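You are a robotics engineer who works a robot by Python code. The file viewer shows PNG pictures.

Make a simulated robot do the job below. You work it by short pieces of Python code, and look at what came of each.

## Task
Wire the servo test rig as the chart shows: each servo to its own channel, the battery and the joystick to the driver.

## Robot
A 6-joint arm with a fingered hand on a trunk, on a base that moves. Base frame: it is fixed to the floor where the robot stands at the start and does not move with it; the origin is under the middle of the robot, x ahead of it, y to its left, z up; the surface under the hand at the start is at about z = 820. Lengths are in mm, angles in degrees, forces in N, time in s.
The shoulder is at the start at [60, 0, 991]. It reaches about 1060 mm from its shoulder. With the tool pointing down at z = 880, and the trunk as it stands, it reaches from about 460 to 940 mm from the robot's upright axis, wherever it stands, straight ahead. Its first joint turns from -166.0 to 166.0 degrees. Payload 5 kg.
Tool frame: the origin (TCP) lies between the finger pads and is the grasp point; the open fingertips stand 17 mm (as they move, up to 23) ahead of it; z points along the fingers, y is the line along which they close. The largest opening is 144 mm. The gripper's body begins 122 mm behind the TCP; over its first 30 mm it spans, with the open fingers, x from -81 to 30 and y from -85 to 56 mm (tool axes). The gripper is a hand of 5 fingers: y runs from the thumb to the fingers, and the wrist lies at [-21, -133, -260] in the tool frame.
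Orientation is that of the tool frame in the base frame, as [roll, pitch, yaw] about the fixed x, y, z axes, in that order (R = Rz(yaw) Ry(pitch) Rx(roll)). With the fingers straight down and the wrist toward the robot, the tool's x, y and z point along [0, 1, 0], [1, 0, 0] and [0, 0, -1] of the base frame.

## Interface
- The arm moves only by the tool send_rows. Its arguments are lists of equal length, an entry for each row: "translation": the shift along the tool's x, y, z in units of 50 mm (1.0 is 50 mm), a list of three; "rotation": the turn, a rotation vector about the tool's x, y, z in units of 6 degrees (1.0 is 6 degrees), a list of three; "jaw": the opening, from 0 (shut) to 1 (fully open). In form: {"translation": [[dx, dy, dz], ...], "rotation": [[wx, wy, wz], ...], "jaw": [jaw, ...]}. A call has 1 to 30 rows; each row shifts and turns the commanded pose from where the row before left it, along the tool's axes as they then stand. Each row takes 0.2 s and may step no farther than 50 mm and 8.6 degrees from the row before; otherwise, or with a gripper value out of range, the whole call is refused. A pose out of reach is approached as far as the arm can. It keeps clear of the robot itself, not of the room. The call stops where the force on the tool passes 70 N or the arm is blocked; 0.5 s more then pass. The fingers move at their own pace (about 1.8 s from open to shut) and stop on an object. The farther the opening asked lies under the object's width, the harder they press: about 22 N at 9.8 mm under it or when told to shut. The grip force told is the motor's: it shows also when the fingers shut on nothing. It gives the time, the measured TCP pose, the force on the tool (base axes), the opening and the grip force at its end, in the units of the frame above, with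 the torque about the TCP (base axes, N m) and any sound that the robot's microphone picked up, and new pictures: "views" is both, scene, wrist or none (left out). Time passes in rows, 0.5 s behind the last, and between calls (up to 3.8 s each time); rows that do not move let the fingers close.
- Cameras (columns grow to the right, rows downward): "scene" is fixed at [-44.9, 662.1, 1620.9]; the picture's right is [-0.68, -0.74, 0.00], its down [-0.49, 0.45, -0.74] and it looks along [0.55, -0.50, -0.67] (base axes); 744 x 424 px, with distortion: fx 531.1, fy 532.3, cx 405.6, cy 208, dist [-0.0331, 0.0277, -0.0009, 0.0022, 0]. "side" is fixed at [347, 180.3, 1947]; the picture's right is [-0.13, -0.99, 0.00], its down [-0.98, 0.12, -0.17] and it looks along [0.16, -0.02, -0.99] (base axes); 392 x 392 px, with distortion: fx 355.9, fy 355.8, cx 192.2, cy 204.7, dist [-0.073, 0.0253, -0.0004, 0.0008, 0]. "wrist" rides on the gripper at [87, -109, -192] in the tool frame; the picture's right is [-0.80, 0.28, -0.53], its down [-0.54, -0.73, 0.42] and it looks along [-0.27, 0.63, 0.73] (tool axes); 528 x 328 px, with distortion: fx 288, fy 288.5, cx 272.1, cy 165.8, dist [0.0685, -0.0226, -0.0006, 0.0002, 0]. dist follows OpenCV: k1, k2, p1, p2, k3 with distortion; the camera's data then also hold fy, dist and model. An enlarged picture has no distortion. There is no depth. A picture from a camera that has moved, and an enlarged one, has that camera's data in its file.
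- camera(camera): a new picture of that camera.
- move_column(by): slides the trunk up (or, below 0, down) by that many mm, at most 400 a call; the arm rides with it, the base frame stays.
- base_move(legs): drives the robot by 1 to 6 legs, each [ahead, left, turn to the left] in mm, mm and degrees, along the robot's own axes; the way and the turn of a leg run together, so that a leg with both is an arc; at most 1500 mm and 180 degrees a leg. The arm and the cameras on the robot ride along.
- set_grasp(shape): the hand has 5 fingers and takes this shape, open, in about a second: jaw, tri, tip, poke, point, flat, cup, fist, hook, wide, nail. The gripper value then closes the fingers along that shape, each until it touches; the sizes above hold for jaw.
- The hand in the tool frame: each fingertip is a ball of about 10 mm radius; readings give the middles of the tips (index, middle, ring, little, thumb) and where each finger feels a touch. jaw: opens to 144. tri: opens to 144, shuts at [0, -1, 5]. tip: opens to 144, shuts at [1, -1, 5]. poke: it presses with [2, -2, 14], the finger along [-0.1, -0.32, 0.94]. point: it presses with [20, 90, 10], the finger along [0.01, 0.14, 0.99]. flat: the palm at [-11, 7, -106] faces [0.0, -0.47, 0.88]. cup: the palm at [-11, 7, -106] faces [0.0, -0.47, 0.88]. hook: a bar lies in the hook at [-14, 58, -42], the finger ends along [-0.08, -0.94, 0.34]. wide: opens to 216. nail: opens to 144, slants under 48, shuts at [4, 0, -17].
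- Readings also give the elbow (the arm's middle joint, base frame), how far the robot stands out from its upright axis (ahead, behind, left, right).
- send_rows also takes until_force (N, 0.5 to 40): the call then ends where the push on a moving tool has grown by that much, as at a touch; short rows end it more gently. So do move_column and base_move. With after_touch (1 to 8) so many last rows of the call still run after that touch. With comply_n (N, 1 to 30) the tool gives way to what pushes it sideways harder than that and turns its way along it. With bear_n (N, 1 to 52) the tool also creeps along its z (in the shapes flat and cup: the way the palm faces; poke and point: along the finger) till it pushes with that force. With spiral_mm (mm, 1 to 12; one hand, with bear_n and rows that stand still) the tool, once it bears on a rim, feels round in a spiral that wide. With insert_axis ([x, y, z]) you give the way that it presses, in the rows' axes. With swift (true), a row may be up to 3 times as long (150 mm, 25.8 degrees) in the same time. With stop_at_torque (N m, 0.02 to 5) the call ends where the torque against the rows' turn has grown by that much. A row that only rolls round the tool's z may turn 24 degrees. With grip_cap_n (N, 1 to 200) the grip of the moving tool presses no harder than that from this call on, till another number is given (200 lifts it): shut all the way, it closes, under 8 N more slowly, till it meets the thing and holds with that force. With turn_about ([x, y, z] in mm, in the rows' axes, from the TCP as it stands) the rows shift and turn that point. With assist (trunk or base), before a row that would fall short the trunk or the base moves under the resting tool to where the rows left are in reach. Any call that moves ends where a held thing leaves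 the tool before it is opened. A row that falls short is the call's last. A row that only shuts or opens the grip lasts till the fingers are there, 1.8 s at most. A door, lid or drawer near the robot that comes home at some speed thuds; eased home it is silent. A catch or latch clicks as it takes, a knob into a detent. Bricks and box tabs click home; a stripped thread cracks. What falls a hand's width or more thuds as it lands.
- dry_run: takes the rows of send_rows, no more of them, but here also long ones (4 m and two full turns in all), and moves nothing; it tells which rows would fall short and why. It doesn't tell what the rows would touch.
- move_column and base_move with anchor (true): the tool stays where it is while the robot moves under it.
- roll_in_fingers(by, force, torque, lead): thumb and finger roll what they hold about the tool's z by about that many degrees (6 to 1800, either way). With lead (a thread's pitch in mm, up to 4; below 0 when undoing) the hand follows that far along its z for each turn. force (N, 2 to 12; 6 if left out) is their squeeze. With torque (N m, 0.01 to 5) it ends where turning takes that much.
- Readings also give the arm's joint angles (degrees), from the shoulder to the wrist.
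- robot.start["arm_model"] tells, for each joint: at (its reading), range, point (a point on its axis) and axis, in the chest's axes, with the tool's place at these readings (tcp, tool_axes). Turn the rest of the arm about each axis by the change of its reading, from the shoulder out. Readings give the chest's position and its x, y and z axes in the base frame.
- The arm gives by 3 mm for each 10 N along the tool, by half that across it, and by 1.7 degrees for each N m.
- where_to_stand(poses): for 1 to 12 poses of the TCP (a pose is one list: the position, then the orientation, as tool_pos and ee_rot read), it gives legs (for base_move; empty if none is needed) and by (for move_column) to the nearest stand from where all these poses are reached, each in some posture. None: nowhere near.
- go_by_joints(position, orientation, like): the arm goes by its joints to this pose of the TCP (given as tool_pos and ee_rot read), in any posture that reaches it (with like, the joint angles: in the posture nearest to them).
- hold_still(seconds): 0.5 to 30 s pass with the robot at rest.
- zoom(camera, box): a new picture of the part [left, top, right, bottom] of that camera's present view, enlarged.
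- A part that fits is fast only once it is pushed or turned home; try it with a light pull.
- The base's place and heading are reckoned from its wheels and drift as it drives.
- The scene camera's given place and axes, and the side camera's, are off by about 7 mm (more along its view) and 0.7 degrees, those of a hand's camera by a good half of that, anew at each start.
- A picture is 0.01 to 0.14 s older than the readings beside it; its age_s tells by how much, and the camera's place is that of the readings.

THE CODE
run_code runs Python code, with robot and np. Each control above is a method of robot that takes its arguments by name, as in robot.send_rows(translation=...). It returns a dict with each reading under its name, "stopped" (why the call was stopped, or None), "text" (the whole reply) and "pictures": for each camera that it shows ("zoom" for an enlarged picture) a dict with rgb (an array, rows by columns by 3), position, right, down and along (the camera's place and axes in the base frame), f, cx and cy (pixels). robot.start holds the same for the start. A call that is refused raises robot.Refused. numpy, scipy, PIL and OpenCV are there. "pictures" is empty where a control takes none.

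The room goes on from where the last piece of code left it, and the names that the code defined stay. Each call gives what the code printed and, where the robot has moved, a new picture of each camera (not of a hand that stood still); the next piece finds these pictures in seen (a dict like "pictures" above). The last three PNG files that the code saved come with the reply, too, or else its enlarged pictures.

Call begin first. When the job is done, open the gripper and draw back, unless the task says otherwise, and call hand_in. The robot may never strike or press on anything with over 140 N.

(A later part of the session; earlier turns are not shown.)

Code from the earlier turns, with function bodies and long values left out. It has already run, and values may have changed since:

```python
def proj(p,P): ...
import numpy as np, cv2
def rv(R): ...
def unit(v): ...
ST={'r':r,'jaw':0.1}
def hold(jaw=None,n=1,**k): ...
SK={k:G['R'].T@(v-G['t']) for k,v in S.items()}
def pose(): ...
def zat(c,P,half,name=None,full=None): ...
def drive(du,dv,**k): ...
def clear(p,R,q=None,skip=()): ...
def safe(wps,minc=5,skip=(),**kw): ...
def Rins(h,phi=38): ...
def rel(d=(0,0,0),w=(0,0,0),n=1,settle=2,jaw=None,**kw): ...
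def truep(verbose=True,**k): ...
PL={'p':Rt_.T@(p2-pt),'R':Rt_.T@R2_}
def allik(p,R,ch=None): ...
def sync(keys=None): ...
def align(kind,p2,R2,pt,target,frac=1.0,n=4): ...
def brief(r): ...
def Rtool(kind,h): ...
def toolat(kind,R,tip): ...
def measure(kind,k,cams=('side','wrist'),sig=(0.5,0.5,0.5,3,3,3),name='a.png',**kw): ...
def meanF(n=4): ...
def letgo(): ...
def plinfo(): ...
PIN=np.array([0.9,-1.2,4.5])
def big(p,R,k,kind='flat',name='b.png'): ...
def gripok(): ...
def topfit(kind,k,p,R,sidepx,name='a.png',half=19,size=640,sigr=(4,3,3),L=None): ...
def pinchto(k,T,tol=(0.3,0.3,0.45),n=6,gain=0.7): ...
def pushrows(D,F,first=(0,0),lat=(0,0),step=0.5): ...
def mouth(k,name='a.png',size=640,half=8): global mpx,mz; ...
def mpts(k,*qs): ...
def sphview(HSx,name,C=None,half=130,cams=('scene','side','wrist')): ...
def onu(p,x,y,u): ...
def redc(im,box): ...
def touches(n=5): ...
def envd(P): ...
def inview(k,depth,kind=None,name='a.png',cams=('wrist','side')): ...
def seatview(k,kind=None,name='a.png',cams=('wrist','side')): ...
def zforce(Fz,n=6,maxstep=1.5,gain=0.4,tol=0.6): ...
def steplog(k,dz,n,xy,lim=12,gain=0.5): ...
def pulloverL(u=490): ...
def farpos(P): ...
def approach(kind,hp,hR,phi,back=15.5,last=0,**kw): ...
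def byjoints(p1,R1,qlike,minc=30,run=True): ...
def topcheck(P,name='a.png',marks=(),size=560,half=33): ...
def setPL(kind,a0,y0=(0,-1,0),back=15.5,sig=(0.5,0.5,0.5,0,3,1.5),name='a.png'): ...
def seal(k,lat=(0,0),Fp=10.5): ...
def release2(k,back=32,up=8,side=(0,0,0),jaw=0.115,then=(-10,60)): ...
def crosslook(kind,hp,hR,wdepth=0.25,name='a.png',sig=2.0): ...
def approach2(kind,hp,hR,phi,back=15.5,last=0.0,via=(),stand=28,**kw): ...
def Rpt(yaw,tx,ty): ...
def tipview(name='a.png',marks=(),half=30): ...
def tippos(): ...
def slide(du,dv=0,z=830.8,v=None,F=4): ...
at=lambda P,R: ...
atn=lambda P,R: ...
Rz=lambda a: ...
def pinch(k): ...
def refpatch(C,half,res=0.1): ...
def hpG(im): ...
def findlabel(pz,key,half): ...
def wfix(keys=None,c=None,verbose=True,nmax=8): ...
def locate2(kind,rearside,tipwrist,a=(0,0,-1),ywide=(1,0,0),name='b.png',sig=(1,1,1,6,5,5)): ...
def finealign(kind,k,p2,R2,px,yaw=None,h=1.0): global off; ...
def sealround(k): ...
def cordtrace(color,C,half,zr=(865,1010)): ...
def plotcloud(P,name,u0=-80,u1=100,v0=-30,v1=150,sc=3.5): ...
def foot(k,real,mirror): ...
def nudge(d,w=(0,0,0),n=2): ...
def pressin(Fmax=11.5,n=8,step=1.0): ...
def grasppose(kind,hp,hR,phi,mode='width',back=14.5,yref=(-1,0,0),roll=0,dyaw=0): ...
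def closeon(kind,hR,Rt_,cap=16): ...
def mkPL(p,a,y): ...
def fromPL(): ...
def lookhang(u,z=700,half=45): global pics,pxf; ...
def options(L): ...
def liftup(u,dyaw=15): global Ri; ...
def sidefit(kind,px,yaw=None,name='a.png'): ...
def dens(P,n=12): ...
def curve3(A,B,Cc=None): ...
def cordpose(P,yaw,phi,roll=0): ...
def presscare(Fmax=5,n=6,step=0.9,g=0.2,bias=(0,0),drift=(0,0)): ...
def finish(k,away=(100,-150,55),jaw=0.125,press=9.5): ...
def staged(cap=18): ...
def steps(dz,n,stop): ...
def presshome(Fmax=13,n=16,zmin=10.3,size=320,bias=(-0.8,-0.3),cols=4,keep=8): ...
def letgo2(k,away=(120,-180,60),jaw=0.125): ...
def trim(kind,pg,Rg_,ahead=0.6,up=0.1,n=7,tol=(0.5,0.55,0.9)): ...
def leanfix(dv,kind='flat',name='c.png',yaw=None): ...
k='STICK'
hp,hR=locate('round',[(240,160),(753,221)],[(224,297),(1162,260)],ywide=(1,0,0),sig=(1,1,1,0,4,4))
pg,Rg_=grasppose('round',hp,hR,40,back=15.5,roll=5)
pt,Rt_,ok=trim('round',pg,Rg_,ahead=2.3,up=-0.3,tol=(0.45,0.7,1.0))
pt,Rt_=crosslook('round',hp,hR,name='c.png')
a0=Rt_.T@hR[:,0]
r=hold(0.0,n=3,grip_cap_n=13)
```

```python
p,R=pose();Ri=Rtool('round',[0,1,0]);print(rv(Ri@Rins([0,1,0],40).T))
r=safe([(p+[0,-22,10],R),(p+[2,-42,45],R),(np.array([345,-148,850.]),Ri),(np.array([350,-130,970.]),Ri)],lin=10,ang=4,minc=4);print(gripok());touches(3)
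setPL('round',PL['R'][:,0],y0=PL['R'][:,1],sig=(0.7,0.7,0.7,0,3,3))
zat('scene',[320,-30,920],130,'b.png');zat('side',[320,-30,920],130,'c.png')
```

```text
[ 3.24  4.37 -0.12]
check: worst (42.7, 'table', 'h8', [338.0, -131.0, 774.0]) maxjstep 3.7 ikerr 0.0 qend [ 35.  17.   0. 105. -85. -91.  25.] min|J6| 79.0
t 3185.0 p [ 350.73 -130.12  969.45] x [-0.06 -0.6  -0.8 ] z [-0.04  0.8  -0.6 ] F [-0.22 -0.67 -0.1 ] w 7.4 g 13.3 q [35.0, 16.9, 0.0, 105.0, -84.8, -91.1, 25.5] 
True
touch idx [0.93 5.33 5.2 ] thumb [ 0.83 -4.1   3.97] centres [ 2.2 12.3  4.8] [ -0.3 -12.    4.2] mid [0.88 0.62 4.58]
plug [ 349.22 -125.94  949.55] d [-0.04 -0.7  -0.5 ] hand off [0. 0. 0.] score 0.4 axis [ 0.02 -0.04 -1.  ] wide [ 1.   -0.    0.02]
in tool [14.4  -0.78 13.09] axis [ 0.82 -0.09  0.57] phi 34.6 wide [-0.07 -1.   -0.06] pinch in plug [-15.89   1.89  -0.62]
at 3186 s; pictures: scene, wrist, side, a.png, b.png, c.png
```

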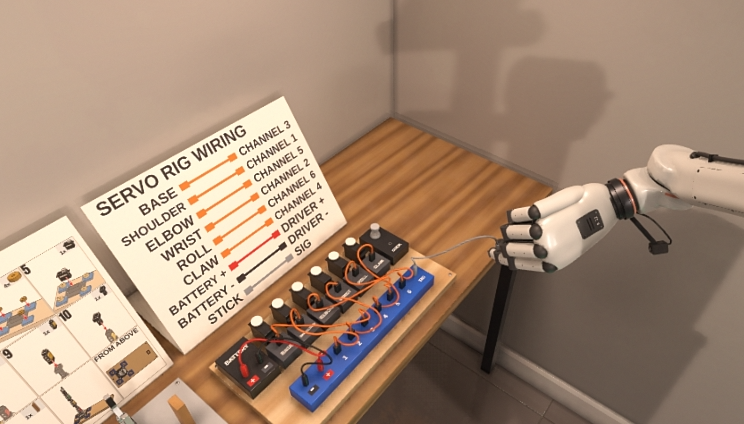

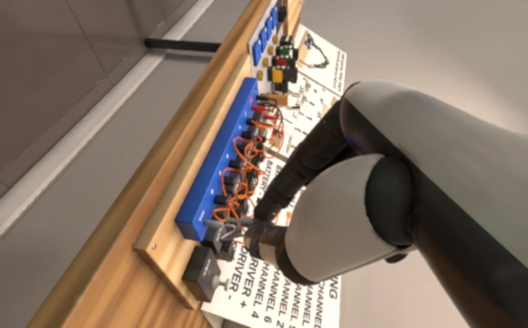

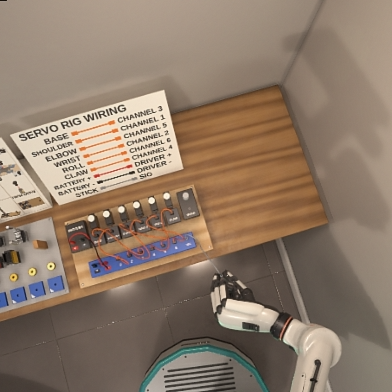

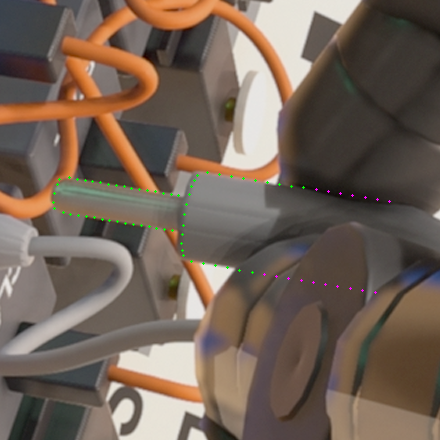

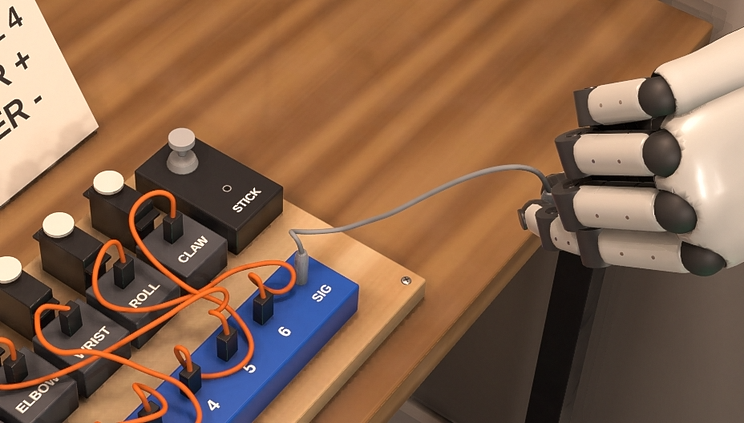

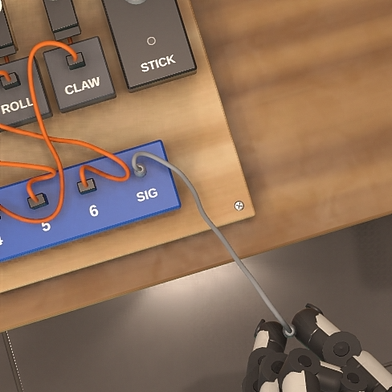

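```python
Ri=Rtool('round',[0,1,0])
r=safe([(np.array([400,-60,968.]),Ri),(np.array([410,20,965.]),Ri),(np.array([380,75,960.]),Ri)],lin=8,ang=3);print(gripok(),meanF(3))
zat('scene',[320,40,920],110,'b.png');zat('side',[330,40,920],110,'c.png')
```

```text
check: worst (77.7, 'knob', 'h0', [380.0, 75.0, 960.0]) maxjstep 4.9 ikerr 0.0 qend [ 25.  46.   0.  62. -84. -87.  39.] min|J6| 87.0
t 3192.8 p [378.5   75.75 960.45] x [-0.08 -0.57 -0.82] z [-0.06  0.82 -0.57] F [-0.41 -0.64  0.2 ] w 7.4 g 13.0 q [25.1, 46.1, 0.0, 62.5, -84.0, -86.9, 39.0] 
True [ 0.32 -0.05 -0.07]
at 3194 s; pictures: scene, wrist, side, b.png, c.png
```

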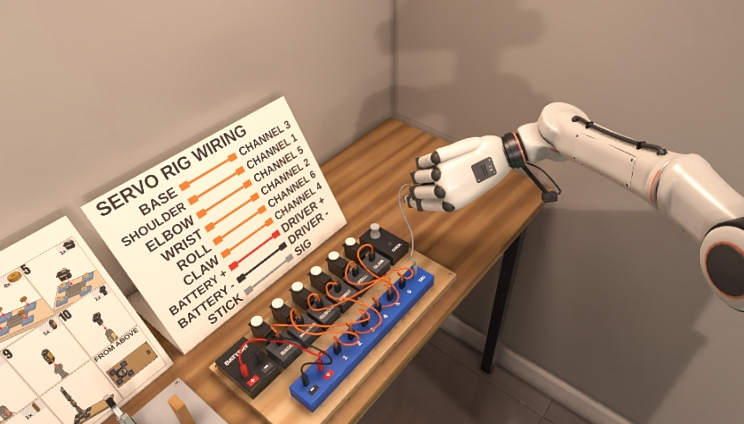

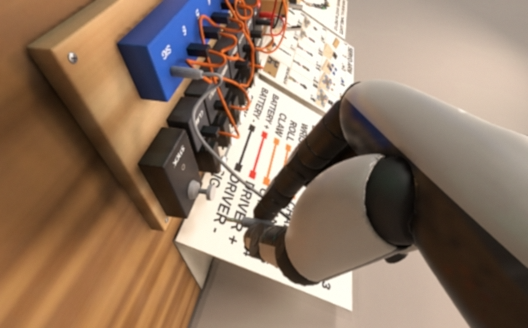

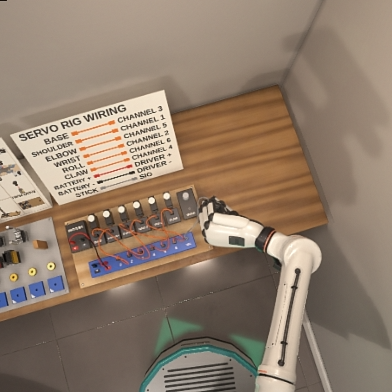

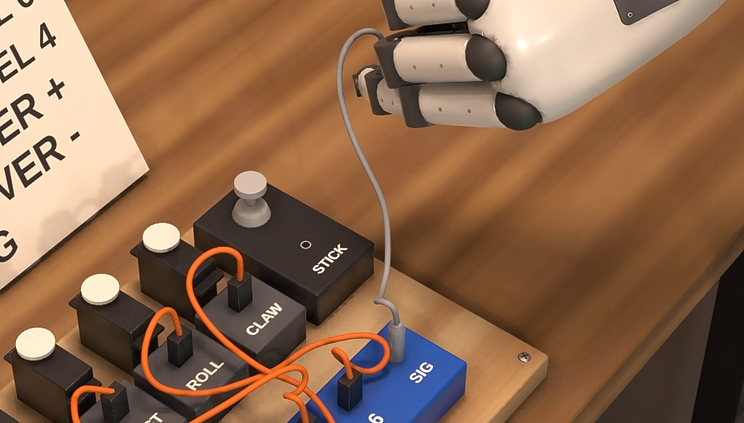

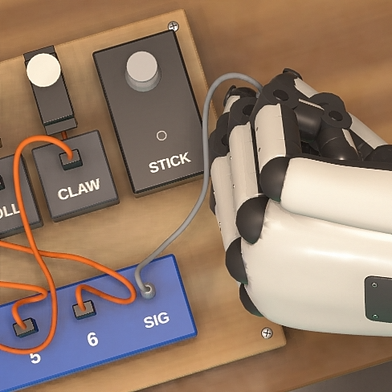

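```python
for h in ([0,1,0],[-0.1,1,0],[-0.2,1,0]):
    R=Rtool('round',h);p=toolat('round',R,SK[k]+[0,0,-14]);print(h,clear(p,R)[:4],allik(p,R)[-1])
Ri=Rtool('round',[-0.1,1,0])
r=safe([(toolat('round',Ri,SK[k]+[25,0,55]),Ri),(toolat('round',Ri,SK[k]+[0,0,35]),Ri)],lin=8,ang=3);print(gripok(),meanF(3))
zat('scene',[310,70,890],80,'b.png');zat('side',[320,70,890],80,'c.png');zat('wrist',[320,80,880],60,'a.png')
```

```text
[0, 1, 0] [(4.9, 'blocks', 'h8'), (12.5, 'plugCLAW', 'h2'), (16.7, 'plugSIG', 'h5'), (19.0, 'knob', 'h8')] [ 21.  47.   0.  73. -82. -78.  25.]
[-0.1, 1, 0] [(4.9, 'blocks', 'h8'), (14.8, 'plugSIG', 'h5'), (15.4, 'plugCLAW', 'h2'), (17.0, 'knob', 'h8')] [ 21.  51.   0.  66. -83. -86.  30.]
[-0.2, 1, 0] [(4.9, 'blocks', 'h8'), (13.8, 'plugSIG', 'h5'), (15.1, 'knob', 'h8'), (18.4, 'plugCLAW', 'h2')] [ 22.  55.   0.  57. -82. -94.  35.]
check: worst (39.9, 'knob', 'h8', [324.0, 85.0, 931.0]) maxjstep 3.0 ikerr 0.0 qend [ 21.  48.   0.  64. -83. -88.  35.] min|J6| 88.0
t 3196.1 p [324.26  84.87 930.35] x [-0.02 -0.57 -0.82] z [-0.13  0.81 -0.57] F [0.51 0.01 0.8 ] w 7.4 g 12.8 q [21.5, 47.9, 0.0, 63.7, -83.6, -87.7, 35.5] 
True [-0.05  0.35 -0.08]
at 3197 s; pictures: scene, wrist, side, b.png, c.png, a.png
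```

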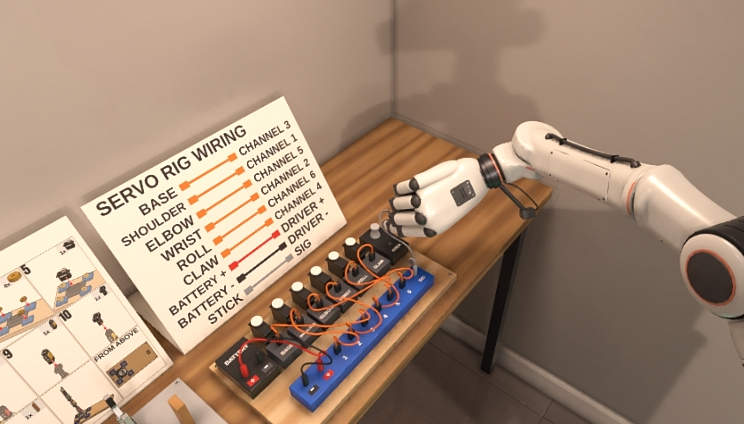

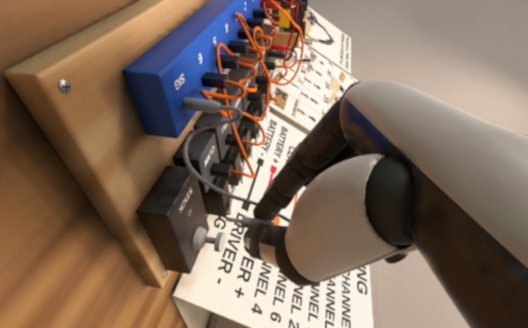

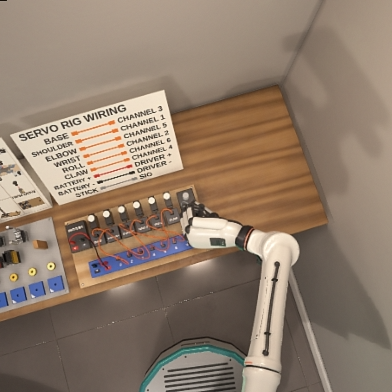

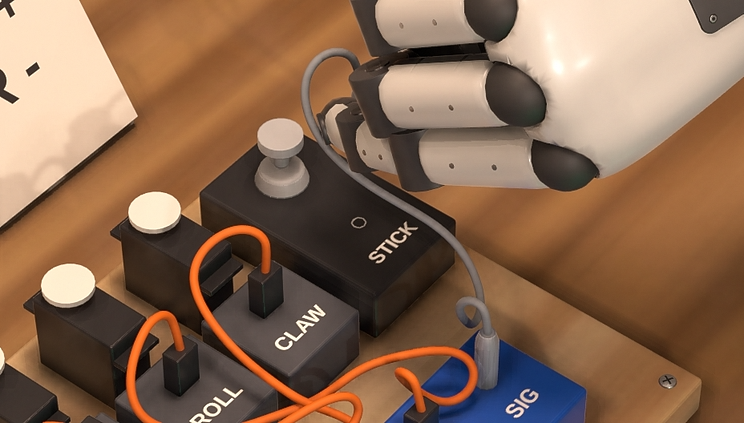

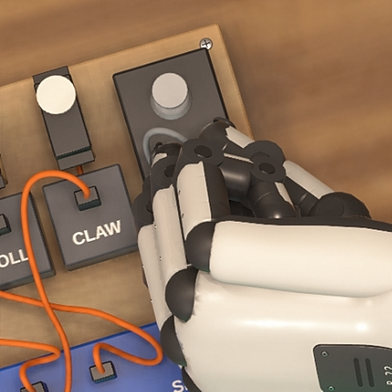

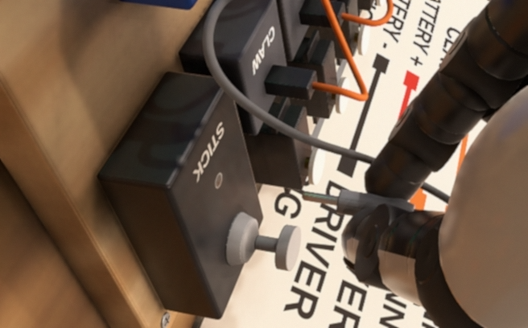

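```python
r=rel([0,0,-24],n=8,until_force=3);brief(r)
p2,R2,pt,e=measure('round',k,cams=('wrist',),sig=(0.4,0.4,0.4,0,2,2))
big(p2,R2,k,'round',name='b.png');zat('scene',[310,70,880],60,'c.png')
```

```text
z 906.2 p [325.16  84.21] F [-0.38  0.17 -0.3 ] w 7.4 g 12.9 touch [[1.5, 5.4, 4.6], None, None, None, [0.7, -3.7, 4.4]] | None | ['mean force: [-0.4, 0.37, 0.07]']
wfix ['LSIG', 'LSTICK', 'L6', 'STICK', 'L5', 'LCLAW', 'L4', 'LROLL', 'L3', 'LWRIST'] of 11 [ 0.03 -4.3   0.19  0.09 -0.09  0.16]
true [326.68  81.99 905.73] minus reading [ 1.52 -2.22 -0.42] [-0.26 -0.12  0.04]
plug [325.34  84.47 886.01] d [-0.14  0.06 -0.44] hand off [-0.03 -0.01 -0.01] score 0.45 axis [-0.02 -0.   -1.  ] wide [ 1.    0.09 -0.02]
in tool [14.7  -0.72 13.41] axis [ 0.82 -0.07  0.57] phi 34.7 wide [-0.06 -1.   -0.05] w 7.4 g 12.9
== tip [ 2.41 -2.78  9.59] skew [ 0.18 -0.92  0.  ]
at 3199 s; pictures: scene, wrist, side, a.png, b.png, c.png
```

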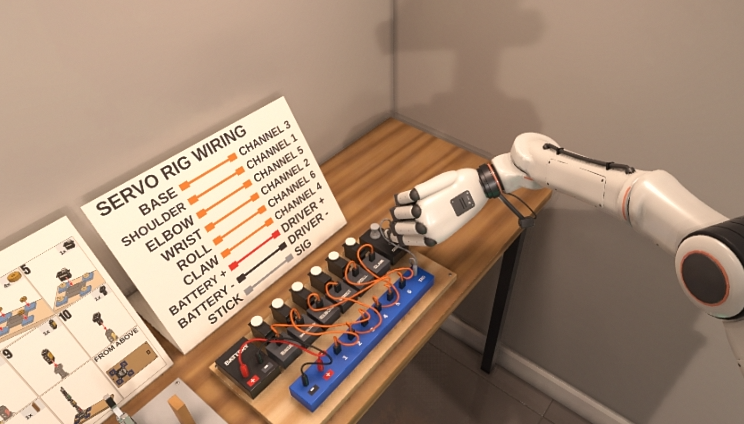

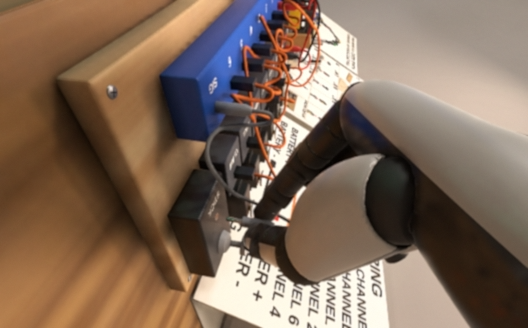

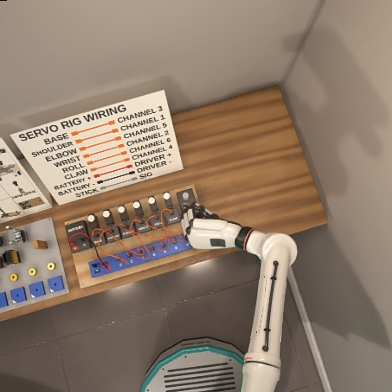

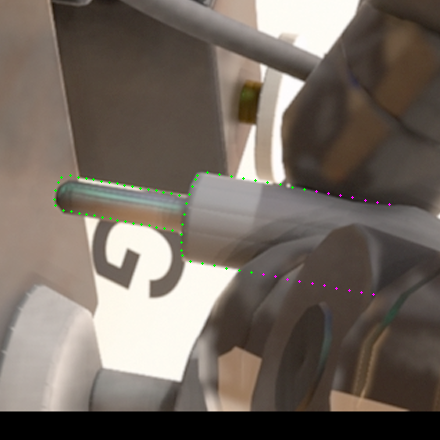

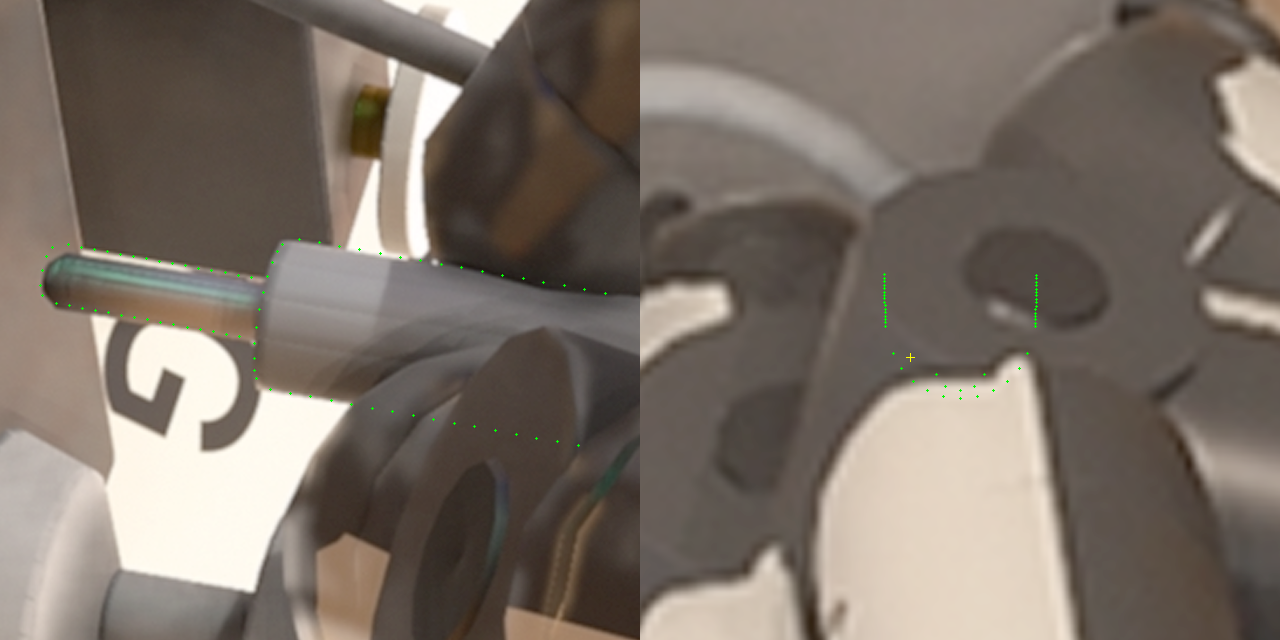

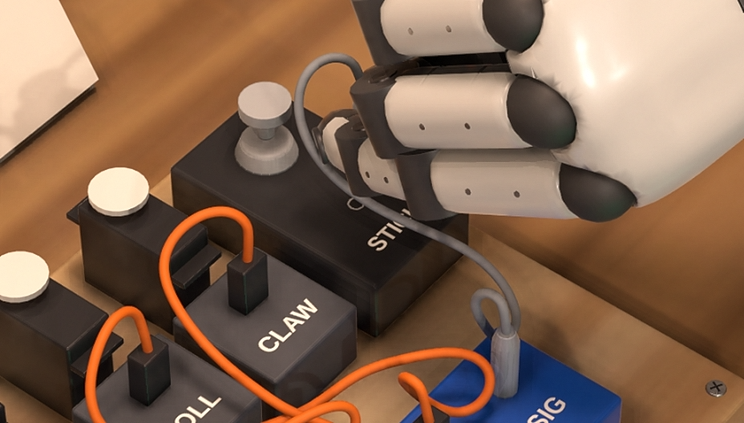

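```python
r=rel([0,0,28],n=7,until_force=3);brief(r)
r=drive(160,0,anchor=True);brief(r);print(gripok())
print(sync(),pose()[0],ST['r']['joint angles'])
topcheck(pose()[0]+pose()[1]@PIN,name='a.png',half=24)
```

```text
z 934.2 p [325.53  84.55] F [-0.22 -0.67 -0.2 ] w 7.4 g 12.5 touch [[1.0, 4.3, 4.9], None, None, None, [0.8, -3.3, 3.0]] | None | ['mean force: [0.17, 0.21, 0.19]']
drive None [-319.8, 71.3, 0.1] [ 287.83 -748.19  989.25]
z 934.1 p [325.14  83.5 ] F [0.48 0.43 0.1 ] w 7.4 g 12.7 touch [[2.2, 4.8, 4.2], None, None, None, [1.0, -3.7, 3.8]] | None | []
True
wfix ['LSIG', 'LSTICK', 'L6', 'STICK', 'L5', 'LCLAW', 'L4', 'LROLL', 'LWRIST', 'LELBOW', 'LSHOULDER'] of 11 [ 3.86 -4.45  0.05  0.02 -0.03  0.12]
true [329.17  81.28 933.96] minus reading [ 4.03 -2.22 -0.09] [-0.16 -0.06  0.09]
11 [329.17  81.28 933.96] [8.6, 36.1, 0.0, 82.9, -82.3, -71.3, 25.3]
target in tool (reading) [ 0.9 -1.2  4.5]
at 3205 s; pictures: scene, wrist, side, a.png
```

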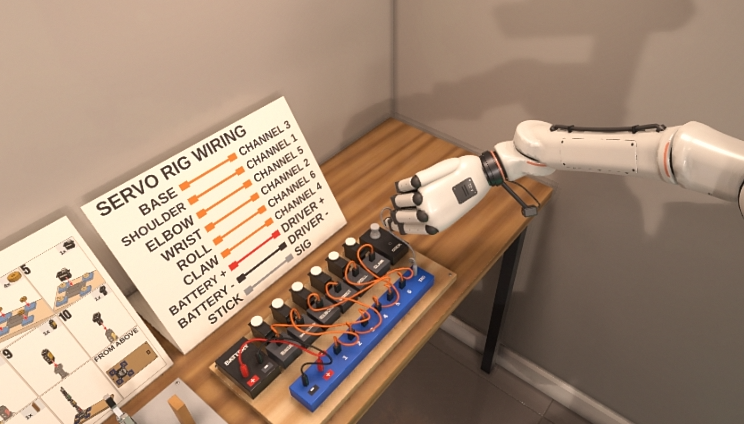

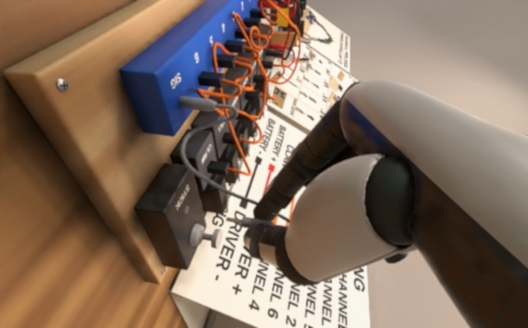

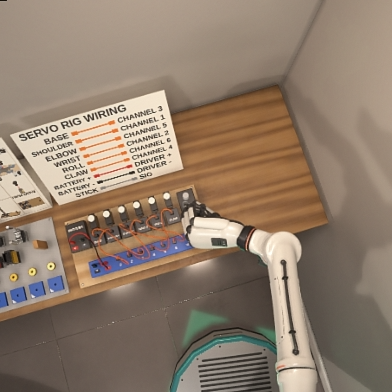

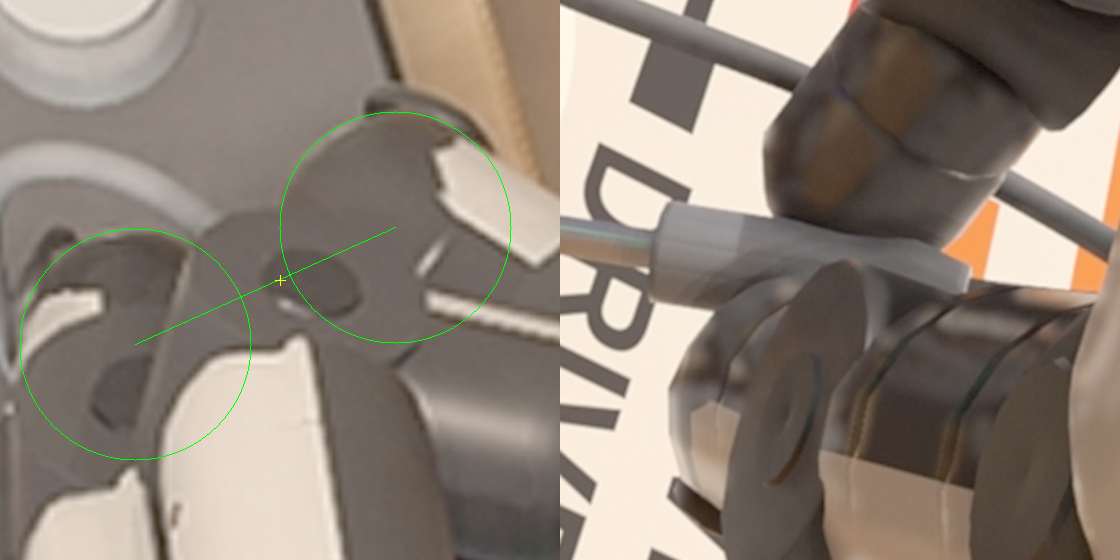

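```python
r=rel([0,-5,8],w=[14,0,0],n=7,until_force=3);brief(r)
pt,Rt_,cw=truep();p2=pt+Rt_@PL['p'];R2=Rt_@PL['R']
big(p2,R2,k,'round',name='b.png')
```

```text
z 939.5 p [330.78  75.83] F [ 0.11 -0.53 -0.8 ] w 7.4 g 12.8 touch [[1.4, 4.8, 5.2], None, None, None, [1.0, -4.7, 3.0]] | None | ['mean force: [0.18, 0.0, 0.19]']
wfix ['LSIG', 'LSTICK', 'L6', 'STICK', 'L5', 'LCLAW', 'L4', 'LROLL', 'LELBOW'] of 11 [-0.65 -2.74 -0.31  0.   -0.11  0.06]
true [329.31  75.98 939.98] minus reading [-1.47  0.15  0.52] [-0.12  0.02 -0.11]
at 3207 s; pictures: scene, wrist, side, b.png
```

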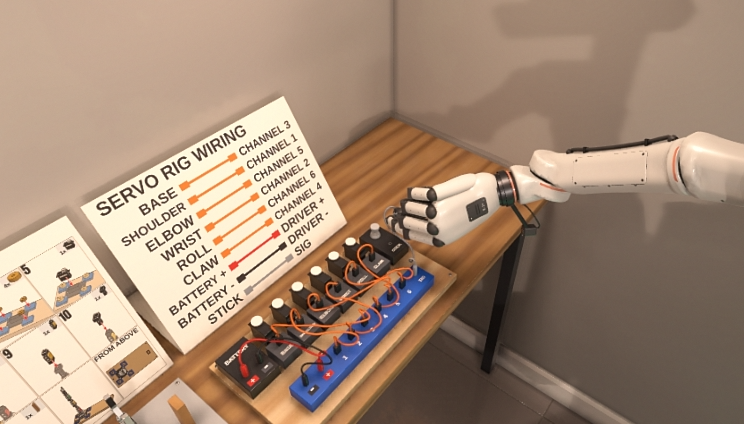

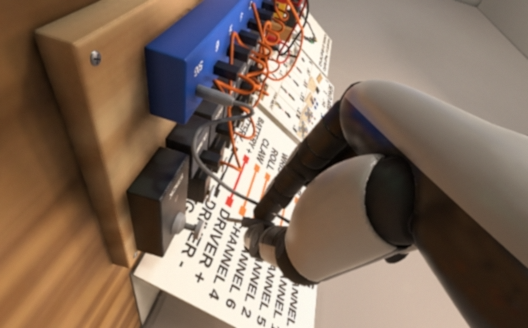

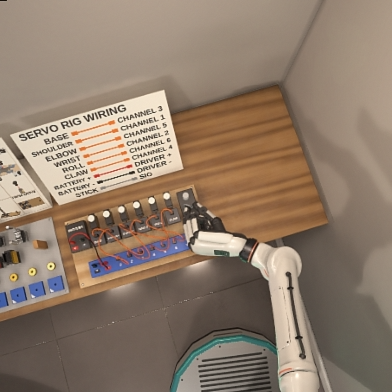

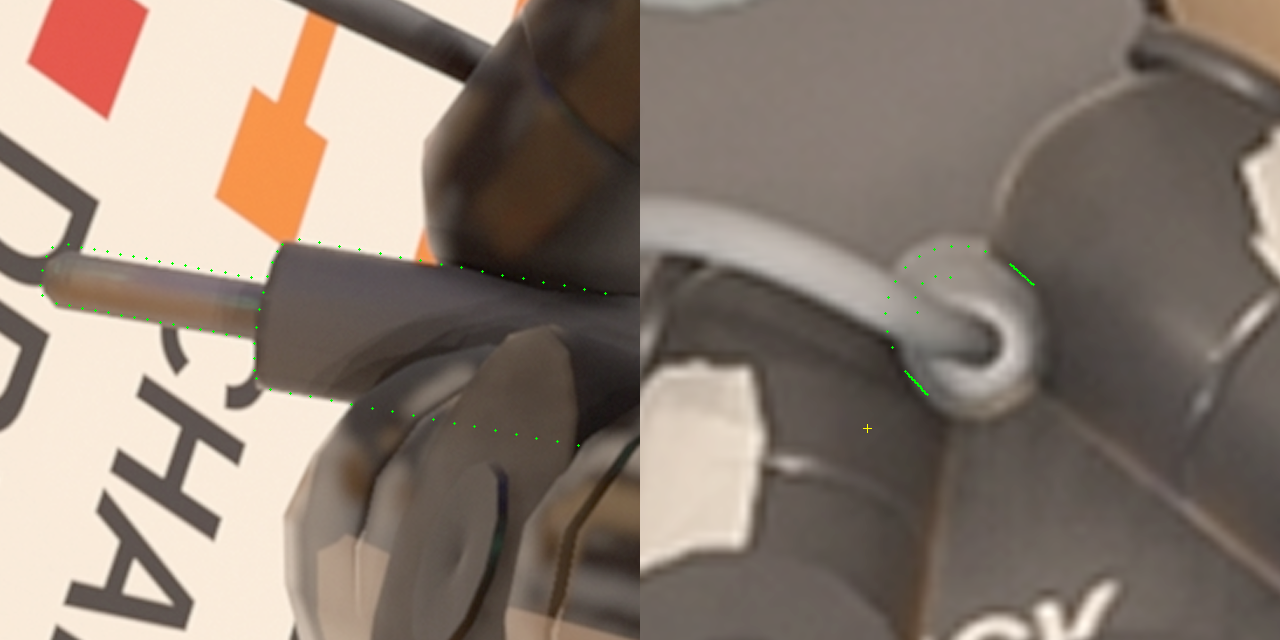

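```python
PL0=dict(PL)
p2,R2,pt,e=topfit('round',k,p2,R2,(981,346),L=26.5,sigr=(0,3,3),name='a.png')
PL1=dict(PL)
pt,Rt_,cw=truep(verbose=False);zs=zat('side',p2-10*R2[:,0],16)
c=proj(zs,p2-3*R2[:,0])[0];sc_=zs['f']/((p2-zs['position'])@zs['along']);kk=640/(2*19*sc_)
for L in (-14,0,20,26.5): print(L,(proj(zs,p2-L*R2[:,0])[0]-c)*kk+[960,320])
```

```text
top [  5.42 -10.08  84.78] [0.1, 0.1] shift [-0.31  0.27  0.03]
plug [327.63  84.12 921.59] d [-0.23  0.78  0.14] hand off [0. 0. 0.] score 0.59 axis [-0.02  0.26 -0.96] wide [1.   0.09 0.  ]
in tool [14.23 -0.39 14.31] axis [ 0.8  -0.07  0.59] phi 36.2 wide [-0.05 -1.   -0.05] pinch in plug [-16.45   1.98   0.03]
== tip [ 4.66  0.59 45.66] skew [-15.2   -1.08   0.  ]
-14 [937.02 294.63]
0 [955.89 315.46]
20 [983.74 346.21]
26.5 [993.03 356.46]
at 3207 s; pictures: a.png
```

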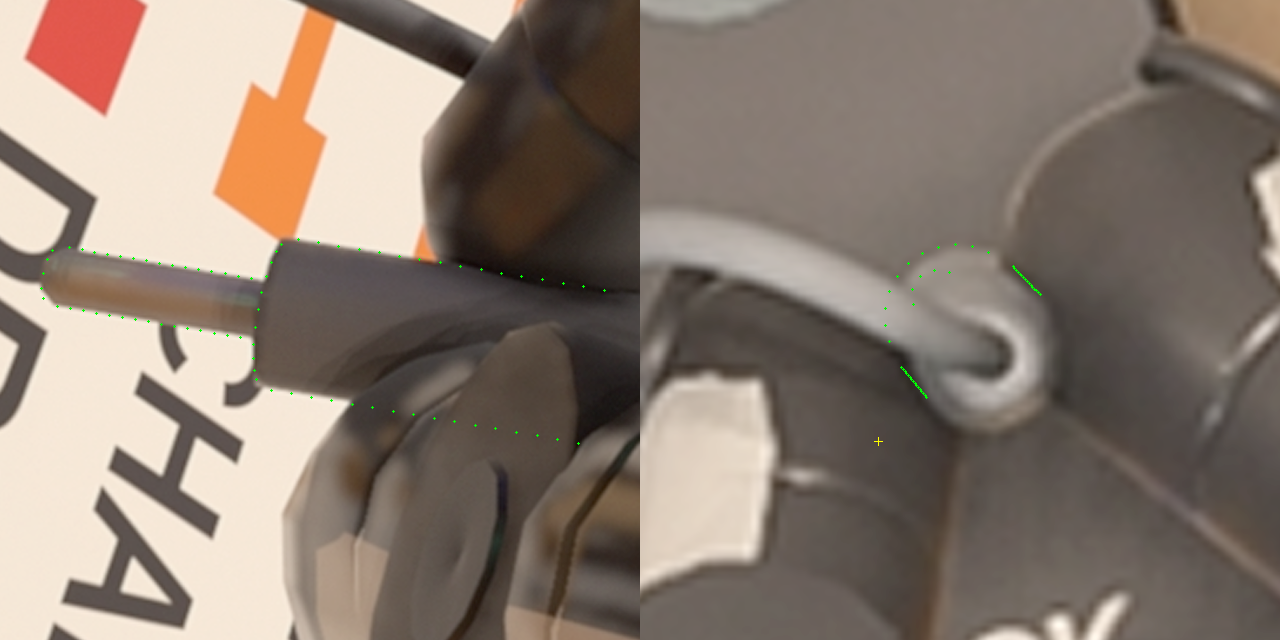

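```python
a=unit(PL0['R'][:,0]+PL1['R'][:,0]);y=unit(PL1['R'][:,1]-a*(a@PL1['R'][:,1]));PL.update(p=(PL0['p']+PL1['p'])/2,R=np.stack([a,y,np.cross(a,y)],1));plinfo()
Ri=Rtool('round',[-0.1,1,0])
r=safe([(toolat('round',Ri,SK[k]+[0,0,30]),Ri)],lin=4,ang=2.5)
r=rel([0,0,-21],n=7,until_force=3);brief(r)
PLs=dict(PL)
p2,R2,pt,e=measure('round',k,cams=('wrist',),sig=(0.2,0.2,0.2,0,1,1))
align('round',p2,R2,pt,SK[k]+[0,0,4],frac=0.7)
p2,R2,pt,e=measure('round',k,cams=('wrist',),sig=(0.2,0.2,0.2,0,1,1))
mouth(k,'c.png')
```

```text
in tool [14.47 -0.56 13.86] axis [ 0.81 -0.07  0.58] phi 35.5 wide [-0.05 -1.   -0.05] pinch in plug [-16.39   1.83  -0.26]
check: worst (36.7, 'knob', 'h8', [324.0, 84.0, 926.0]) maxjstep 8.6 ikerr 0.0 qend [  8.  37.   0.  82. -84. -70.  25.] min|J6| 70.0
t 3208.4 p [324.45  84.52 928.66] x [-0.01 -0.58 -0.81] z [-0.12  0.81 -0.58] F [ 0.12  0.08 -0.3 ] w 7.4 g 12.8 q [7.8, 36.5, 0.0, 82.6, -83.5, -70.0, 25.3] 
z 905.7 p [323.38  84.81] F [-0.38 -0.44  0.1 ] w 7.4 g 13.0 touch [[0.5, 4.6, 4.5], None, None, None, [0.9, -4.9, 4.6]] | None | ['mean force: [0.07, 0.28, 0.16]']
wfix ['LSIG', 'LSTICK', 'L6', 'STICK', 'L5', 'LCLAW', 'L4', 'LROLL', 'L3', 'LWRIST'] of 11 [-0.83 -1.67  0.44  0.13 -0.03  0.09]
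true [321.11  85.17 906.84] minus reading [-2.27  0.37  1.18] [-0.09 -0.13  0.14]
plug [319.96  87.96 887.29] d [ 0.05 -0.04  0.25] hand off [ 0.01 -0.05  0.16] score 0.47 axis [ 0.  0. -1.] wide [1.   0.09 0.  ]
in tool [14.39 -0.59 13.81] axis [ 0.81 -0.07  0.58] phi 35.4 wide [-0.06 -1.   -0.05] w 7.4 g 13.0
== tip [-2.75  0.77 10.86] skew [-0.06  0.    0.  ]
align d [ 2.75 -0.74 -6.86] w [-0.04  0.    0.  ]
wfix ['LSIG', 'LSTICK', 'L6', 'STICK', 'L5', 'LCLAW', 'L4', 'LROLL', 'L3', 'LWRIST'] of 11 [-1.94 -1.84  1.27  0.03 -0.08  0.06]
true [324.25  83.68 899.54] minus reading [-1.44 -0.32 -0.92] [-0.06 -0.14  0.14]
plug [323.08  86.43 879.92] d [ 0.   -0.09  0.1 ] hand off [-0.03 -0.02  0.06] score 0.52 axis [ 0.01 -0.   -1.  ] wide [1.   0.09 0.01]
in tool [14.4  -0.61 13.72] axis [ 0.81 -0.08  0.57] phi 35.2 wide [-0.06 -1.   -0.05] w 7.4 g 13.3
== tip [ 0.5  -0.79  3.5 ] skew [0.07 0.54 0.  ]
at 3212 s; pictures: scene, wrist, side, a.png, c.png
```

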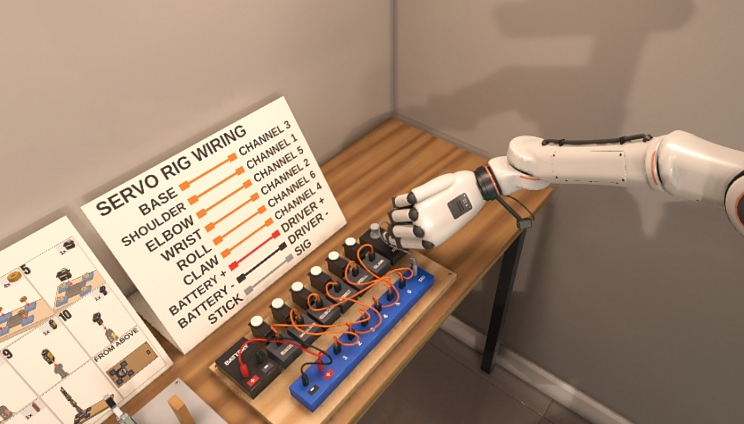

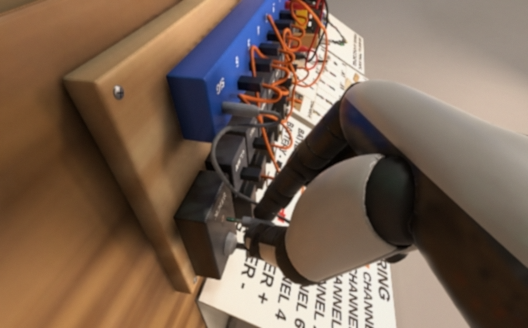

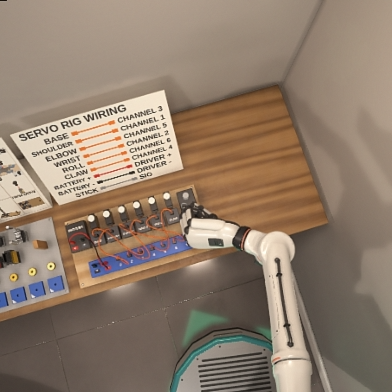

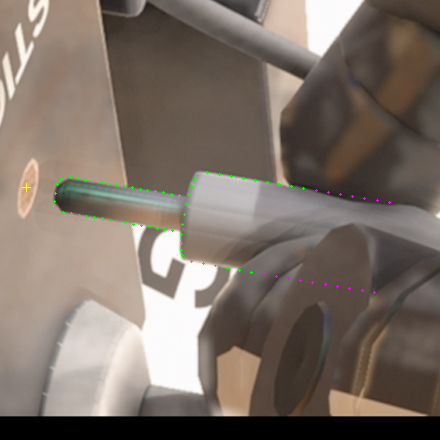

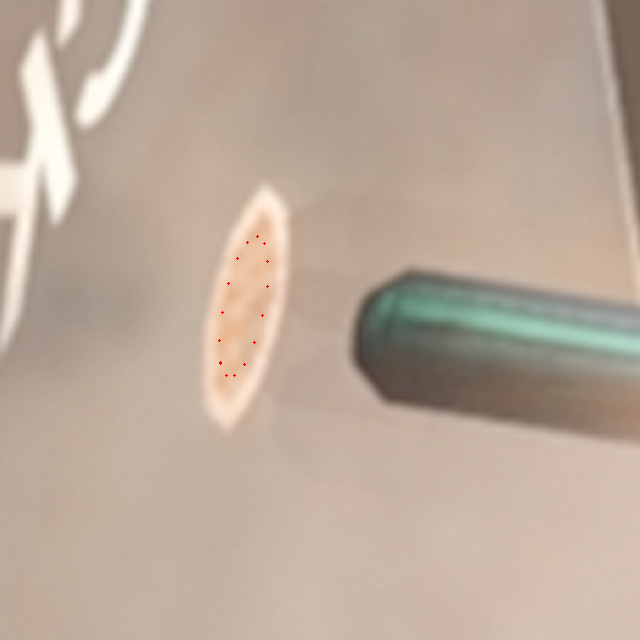

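```python
off=pinch(k)-e;print(off)
pinchto(k,off+[0,0,0.8]);mouth(k,'c.png');inview(k,-0.8,name='b.png')
```

```text
[ 1.67  0.5  30.2 ]
pinchto [[2.18, -0.29, 33.7], [2.01, 0.74, 32.64], [1.71, 0.26, 31.52], [1.73, 0.29, 31.64], [2.23, 0.55, 30.53], [1.31, 0.94, 30.46]]
pinch rel socket [ 1.62 -0.42 31.39] n 8
at 3216 s; pictures: scene, wrist, side, c.png, b.png
```

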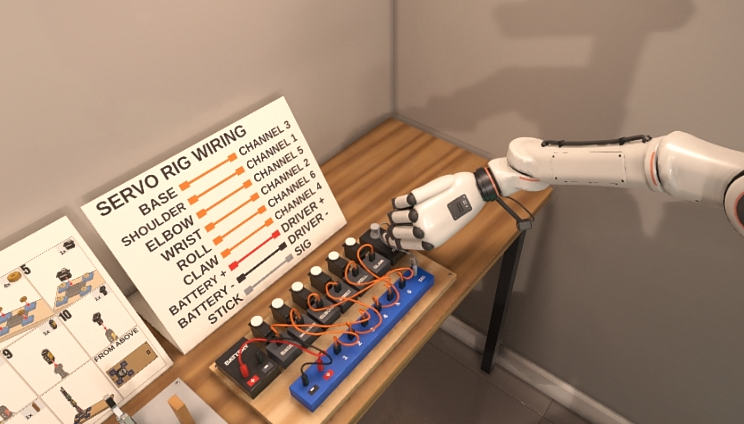

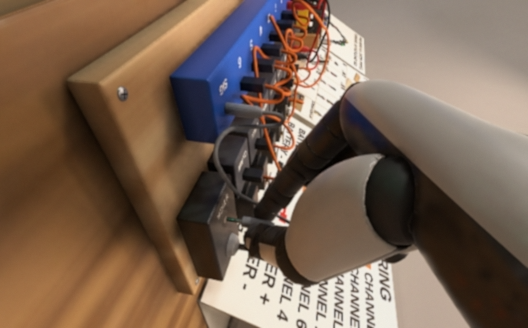

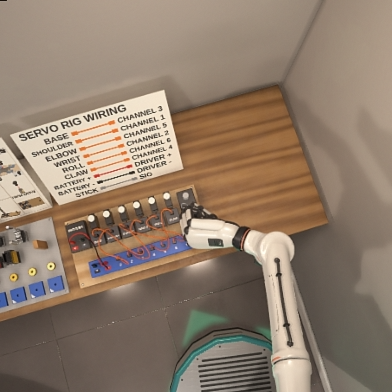

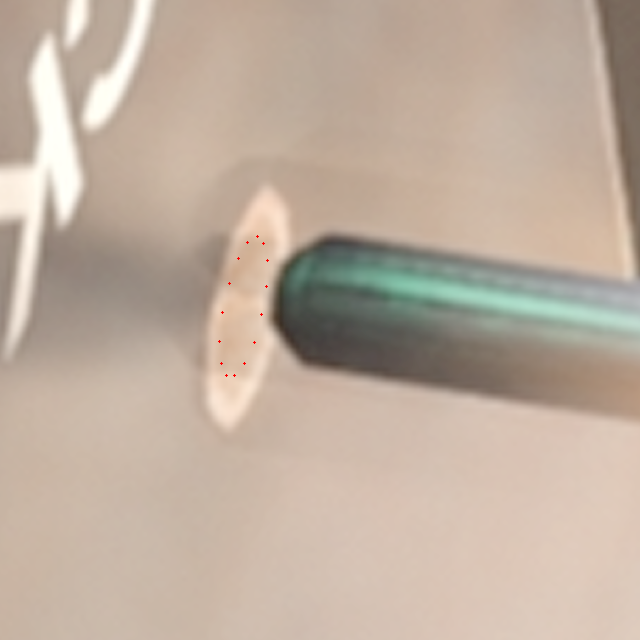

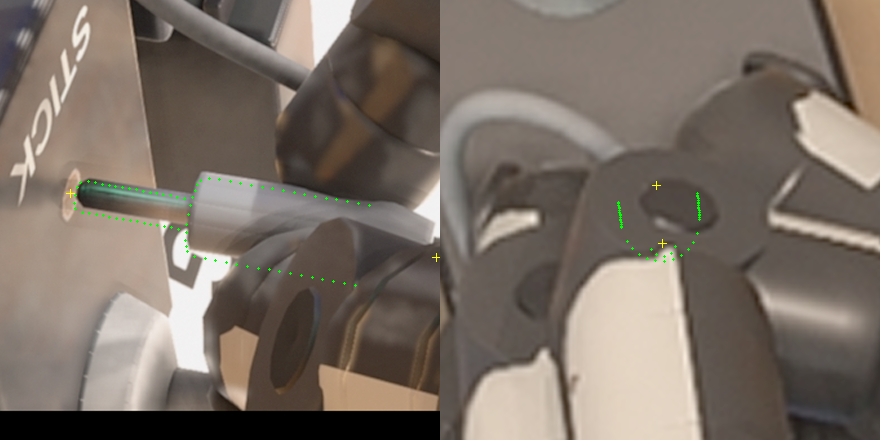

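```python
h,F=pushrows(7,3,first=(0.05,0.85));c=pinch(k);print(c,c-off,ST['r']['fingertips'][0])
mouth(k,'c.png');inview(k,off[2]-c[2],name='b.png')
```

```text
push stopped in row 15: t [] [-0.01 -0.19  0.98]
[ 0.85  0.93 25.01] [-0.82  0.43 -5.2 ] [2.2, 12.3, 4.8]
pinch rel socket [ 0.85  0.94 25.01] n 9
at 3220 s; pictures: scene, wrist, side, c.png, b.png
```

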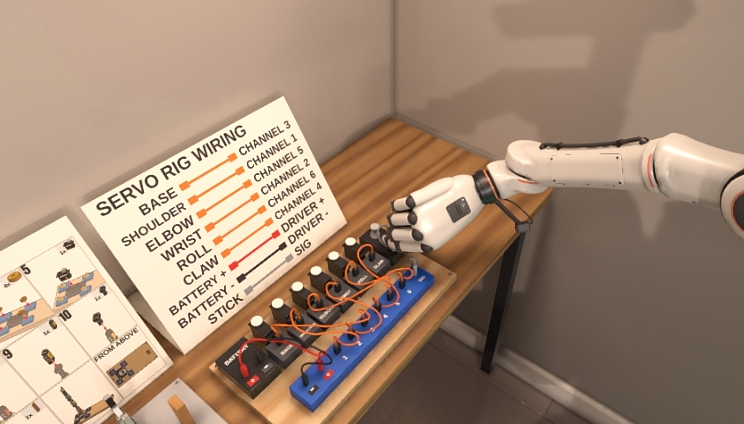

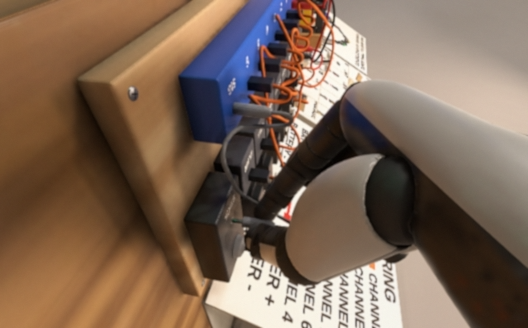

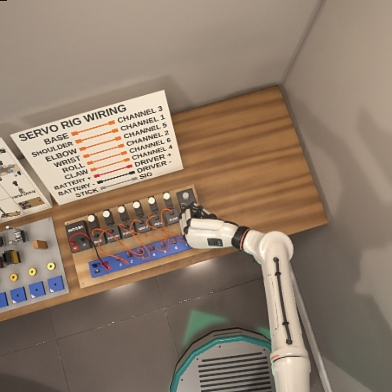

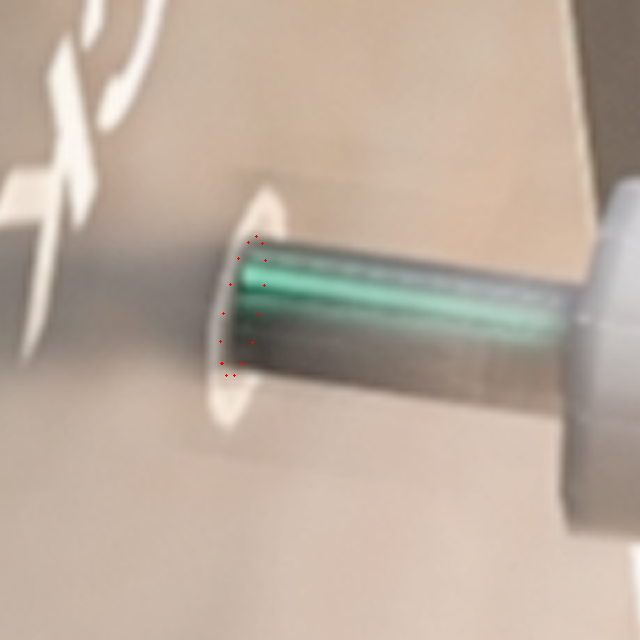

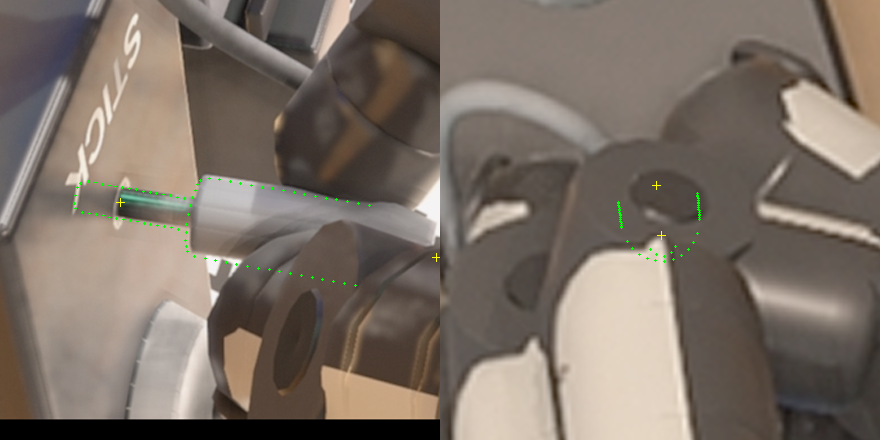

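```python
h,F=pushrows(9,4,first=(0.4,-0.1));c=pinch(k);print(c,c-off,ST['r']['fingertips'][0],ST['r']['touch'])
mouth(k,'c.png');inview(k,off[2]-c[2],name='b.png')
```

```text
push stopped in row 14: t [] [ 0.63 -0.5   1.18]
[ 0.75  1.17 21.89] [-0.92  0.67 -8.31] [2.2, 12.3, 4.8] [[1.5, 5.4, 5.0], None, None, None, [1.4, -3.4, 3.1]]
pinch rel socket [ 0.75  1.17 21.89] n 8
at 3224 s; pictures: scene, wrist, side, c.png, b.png
```

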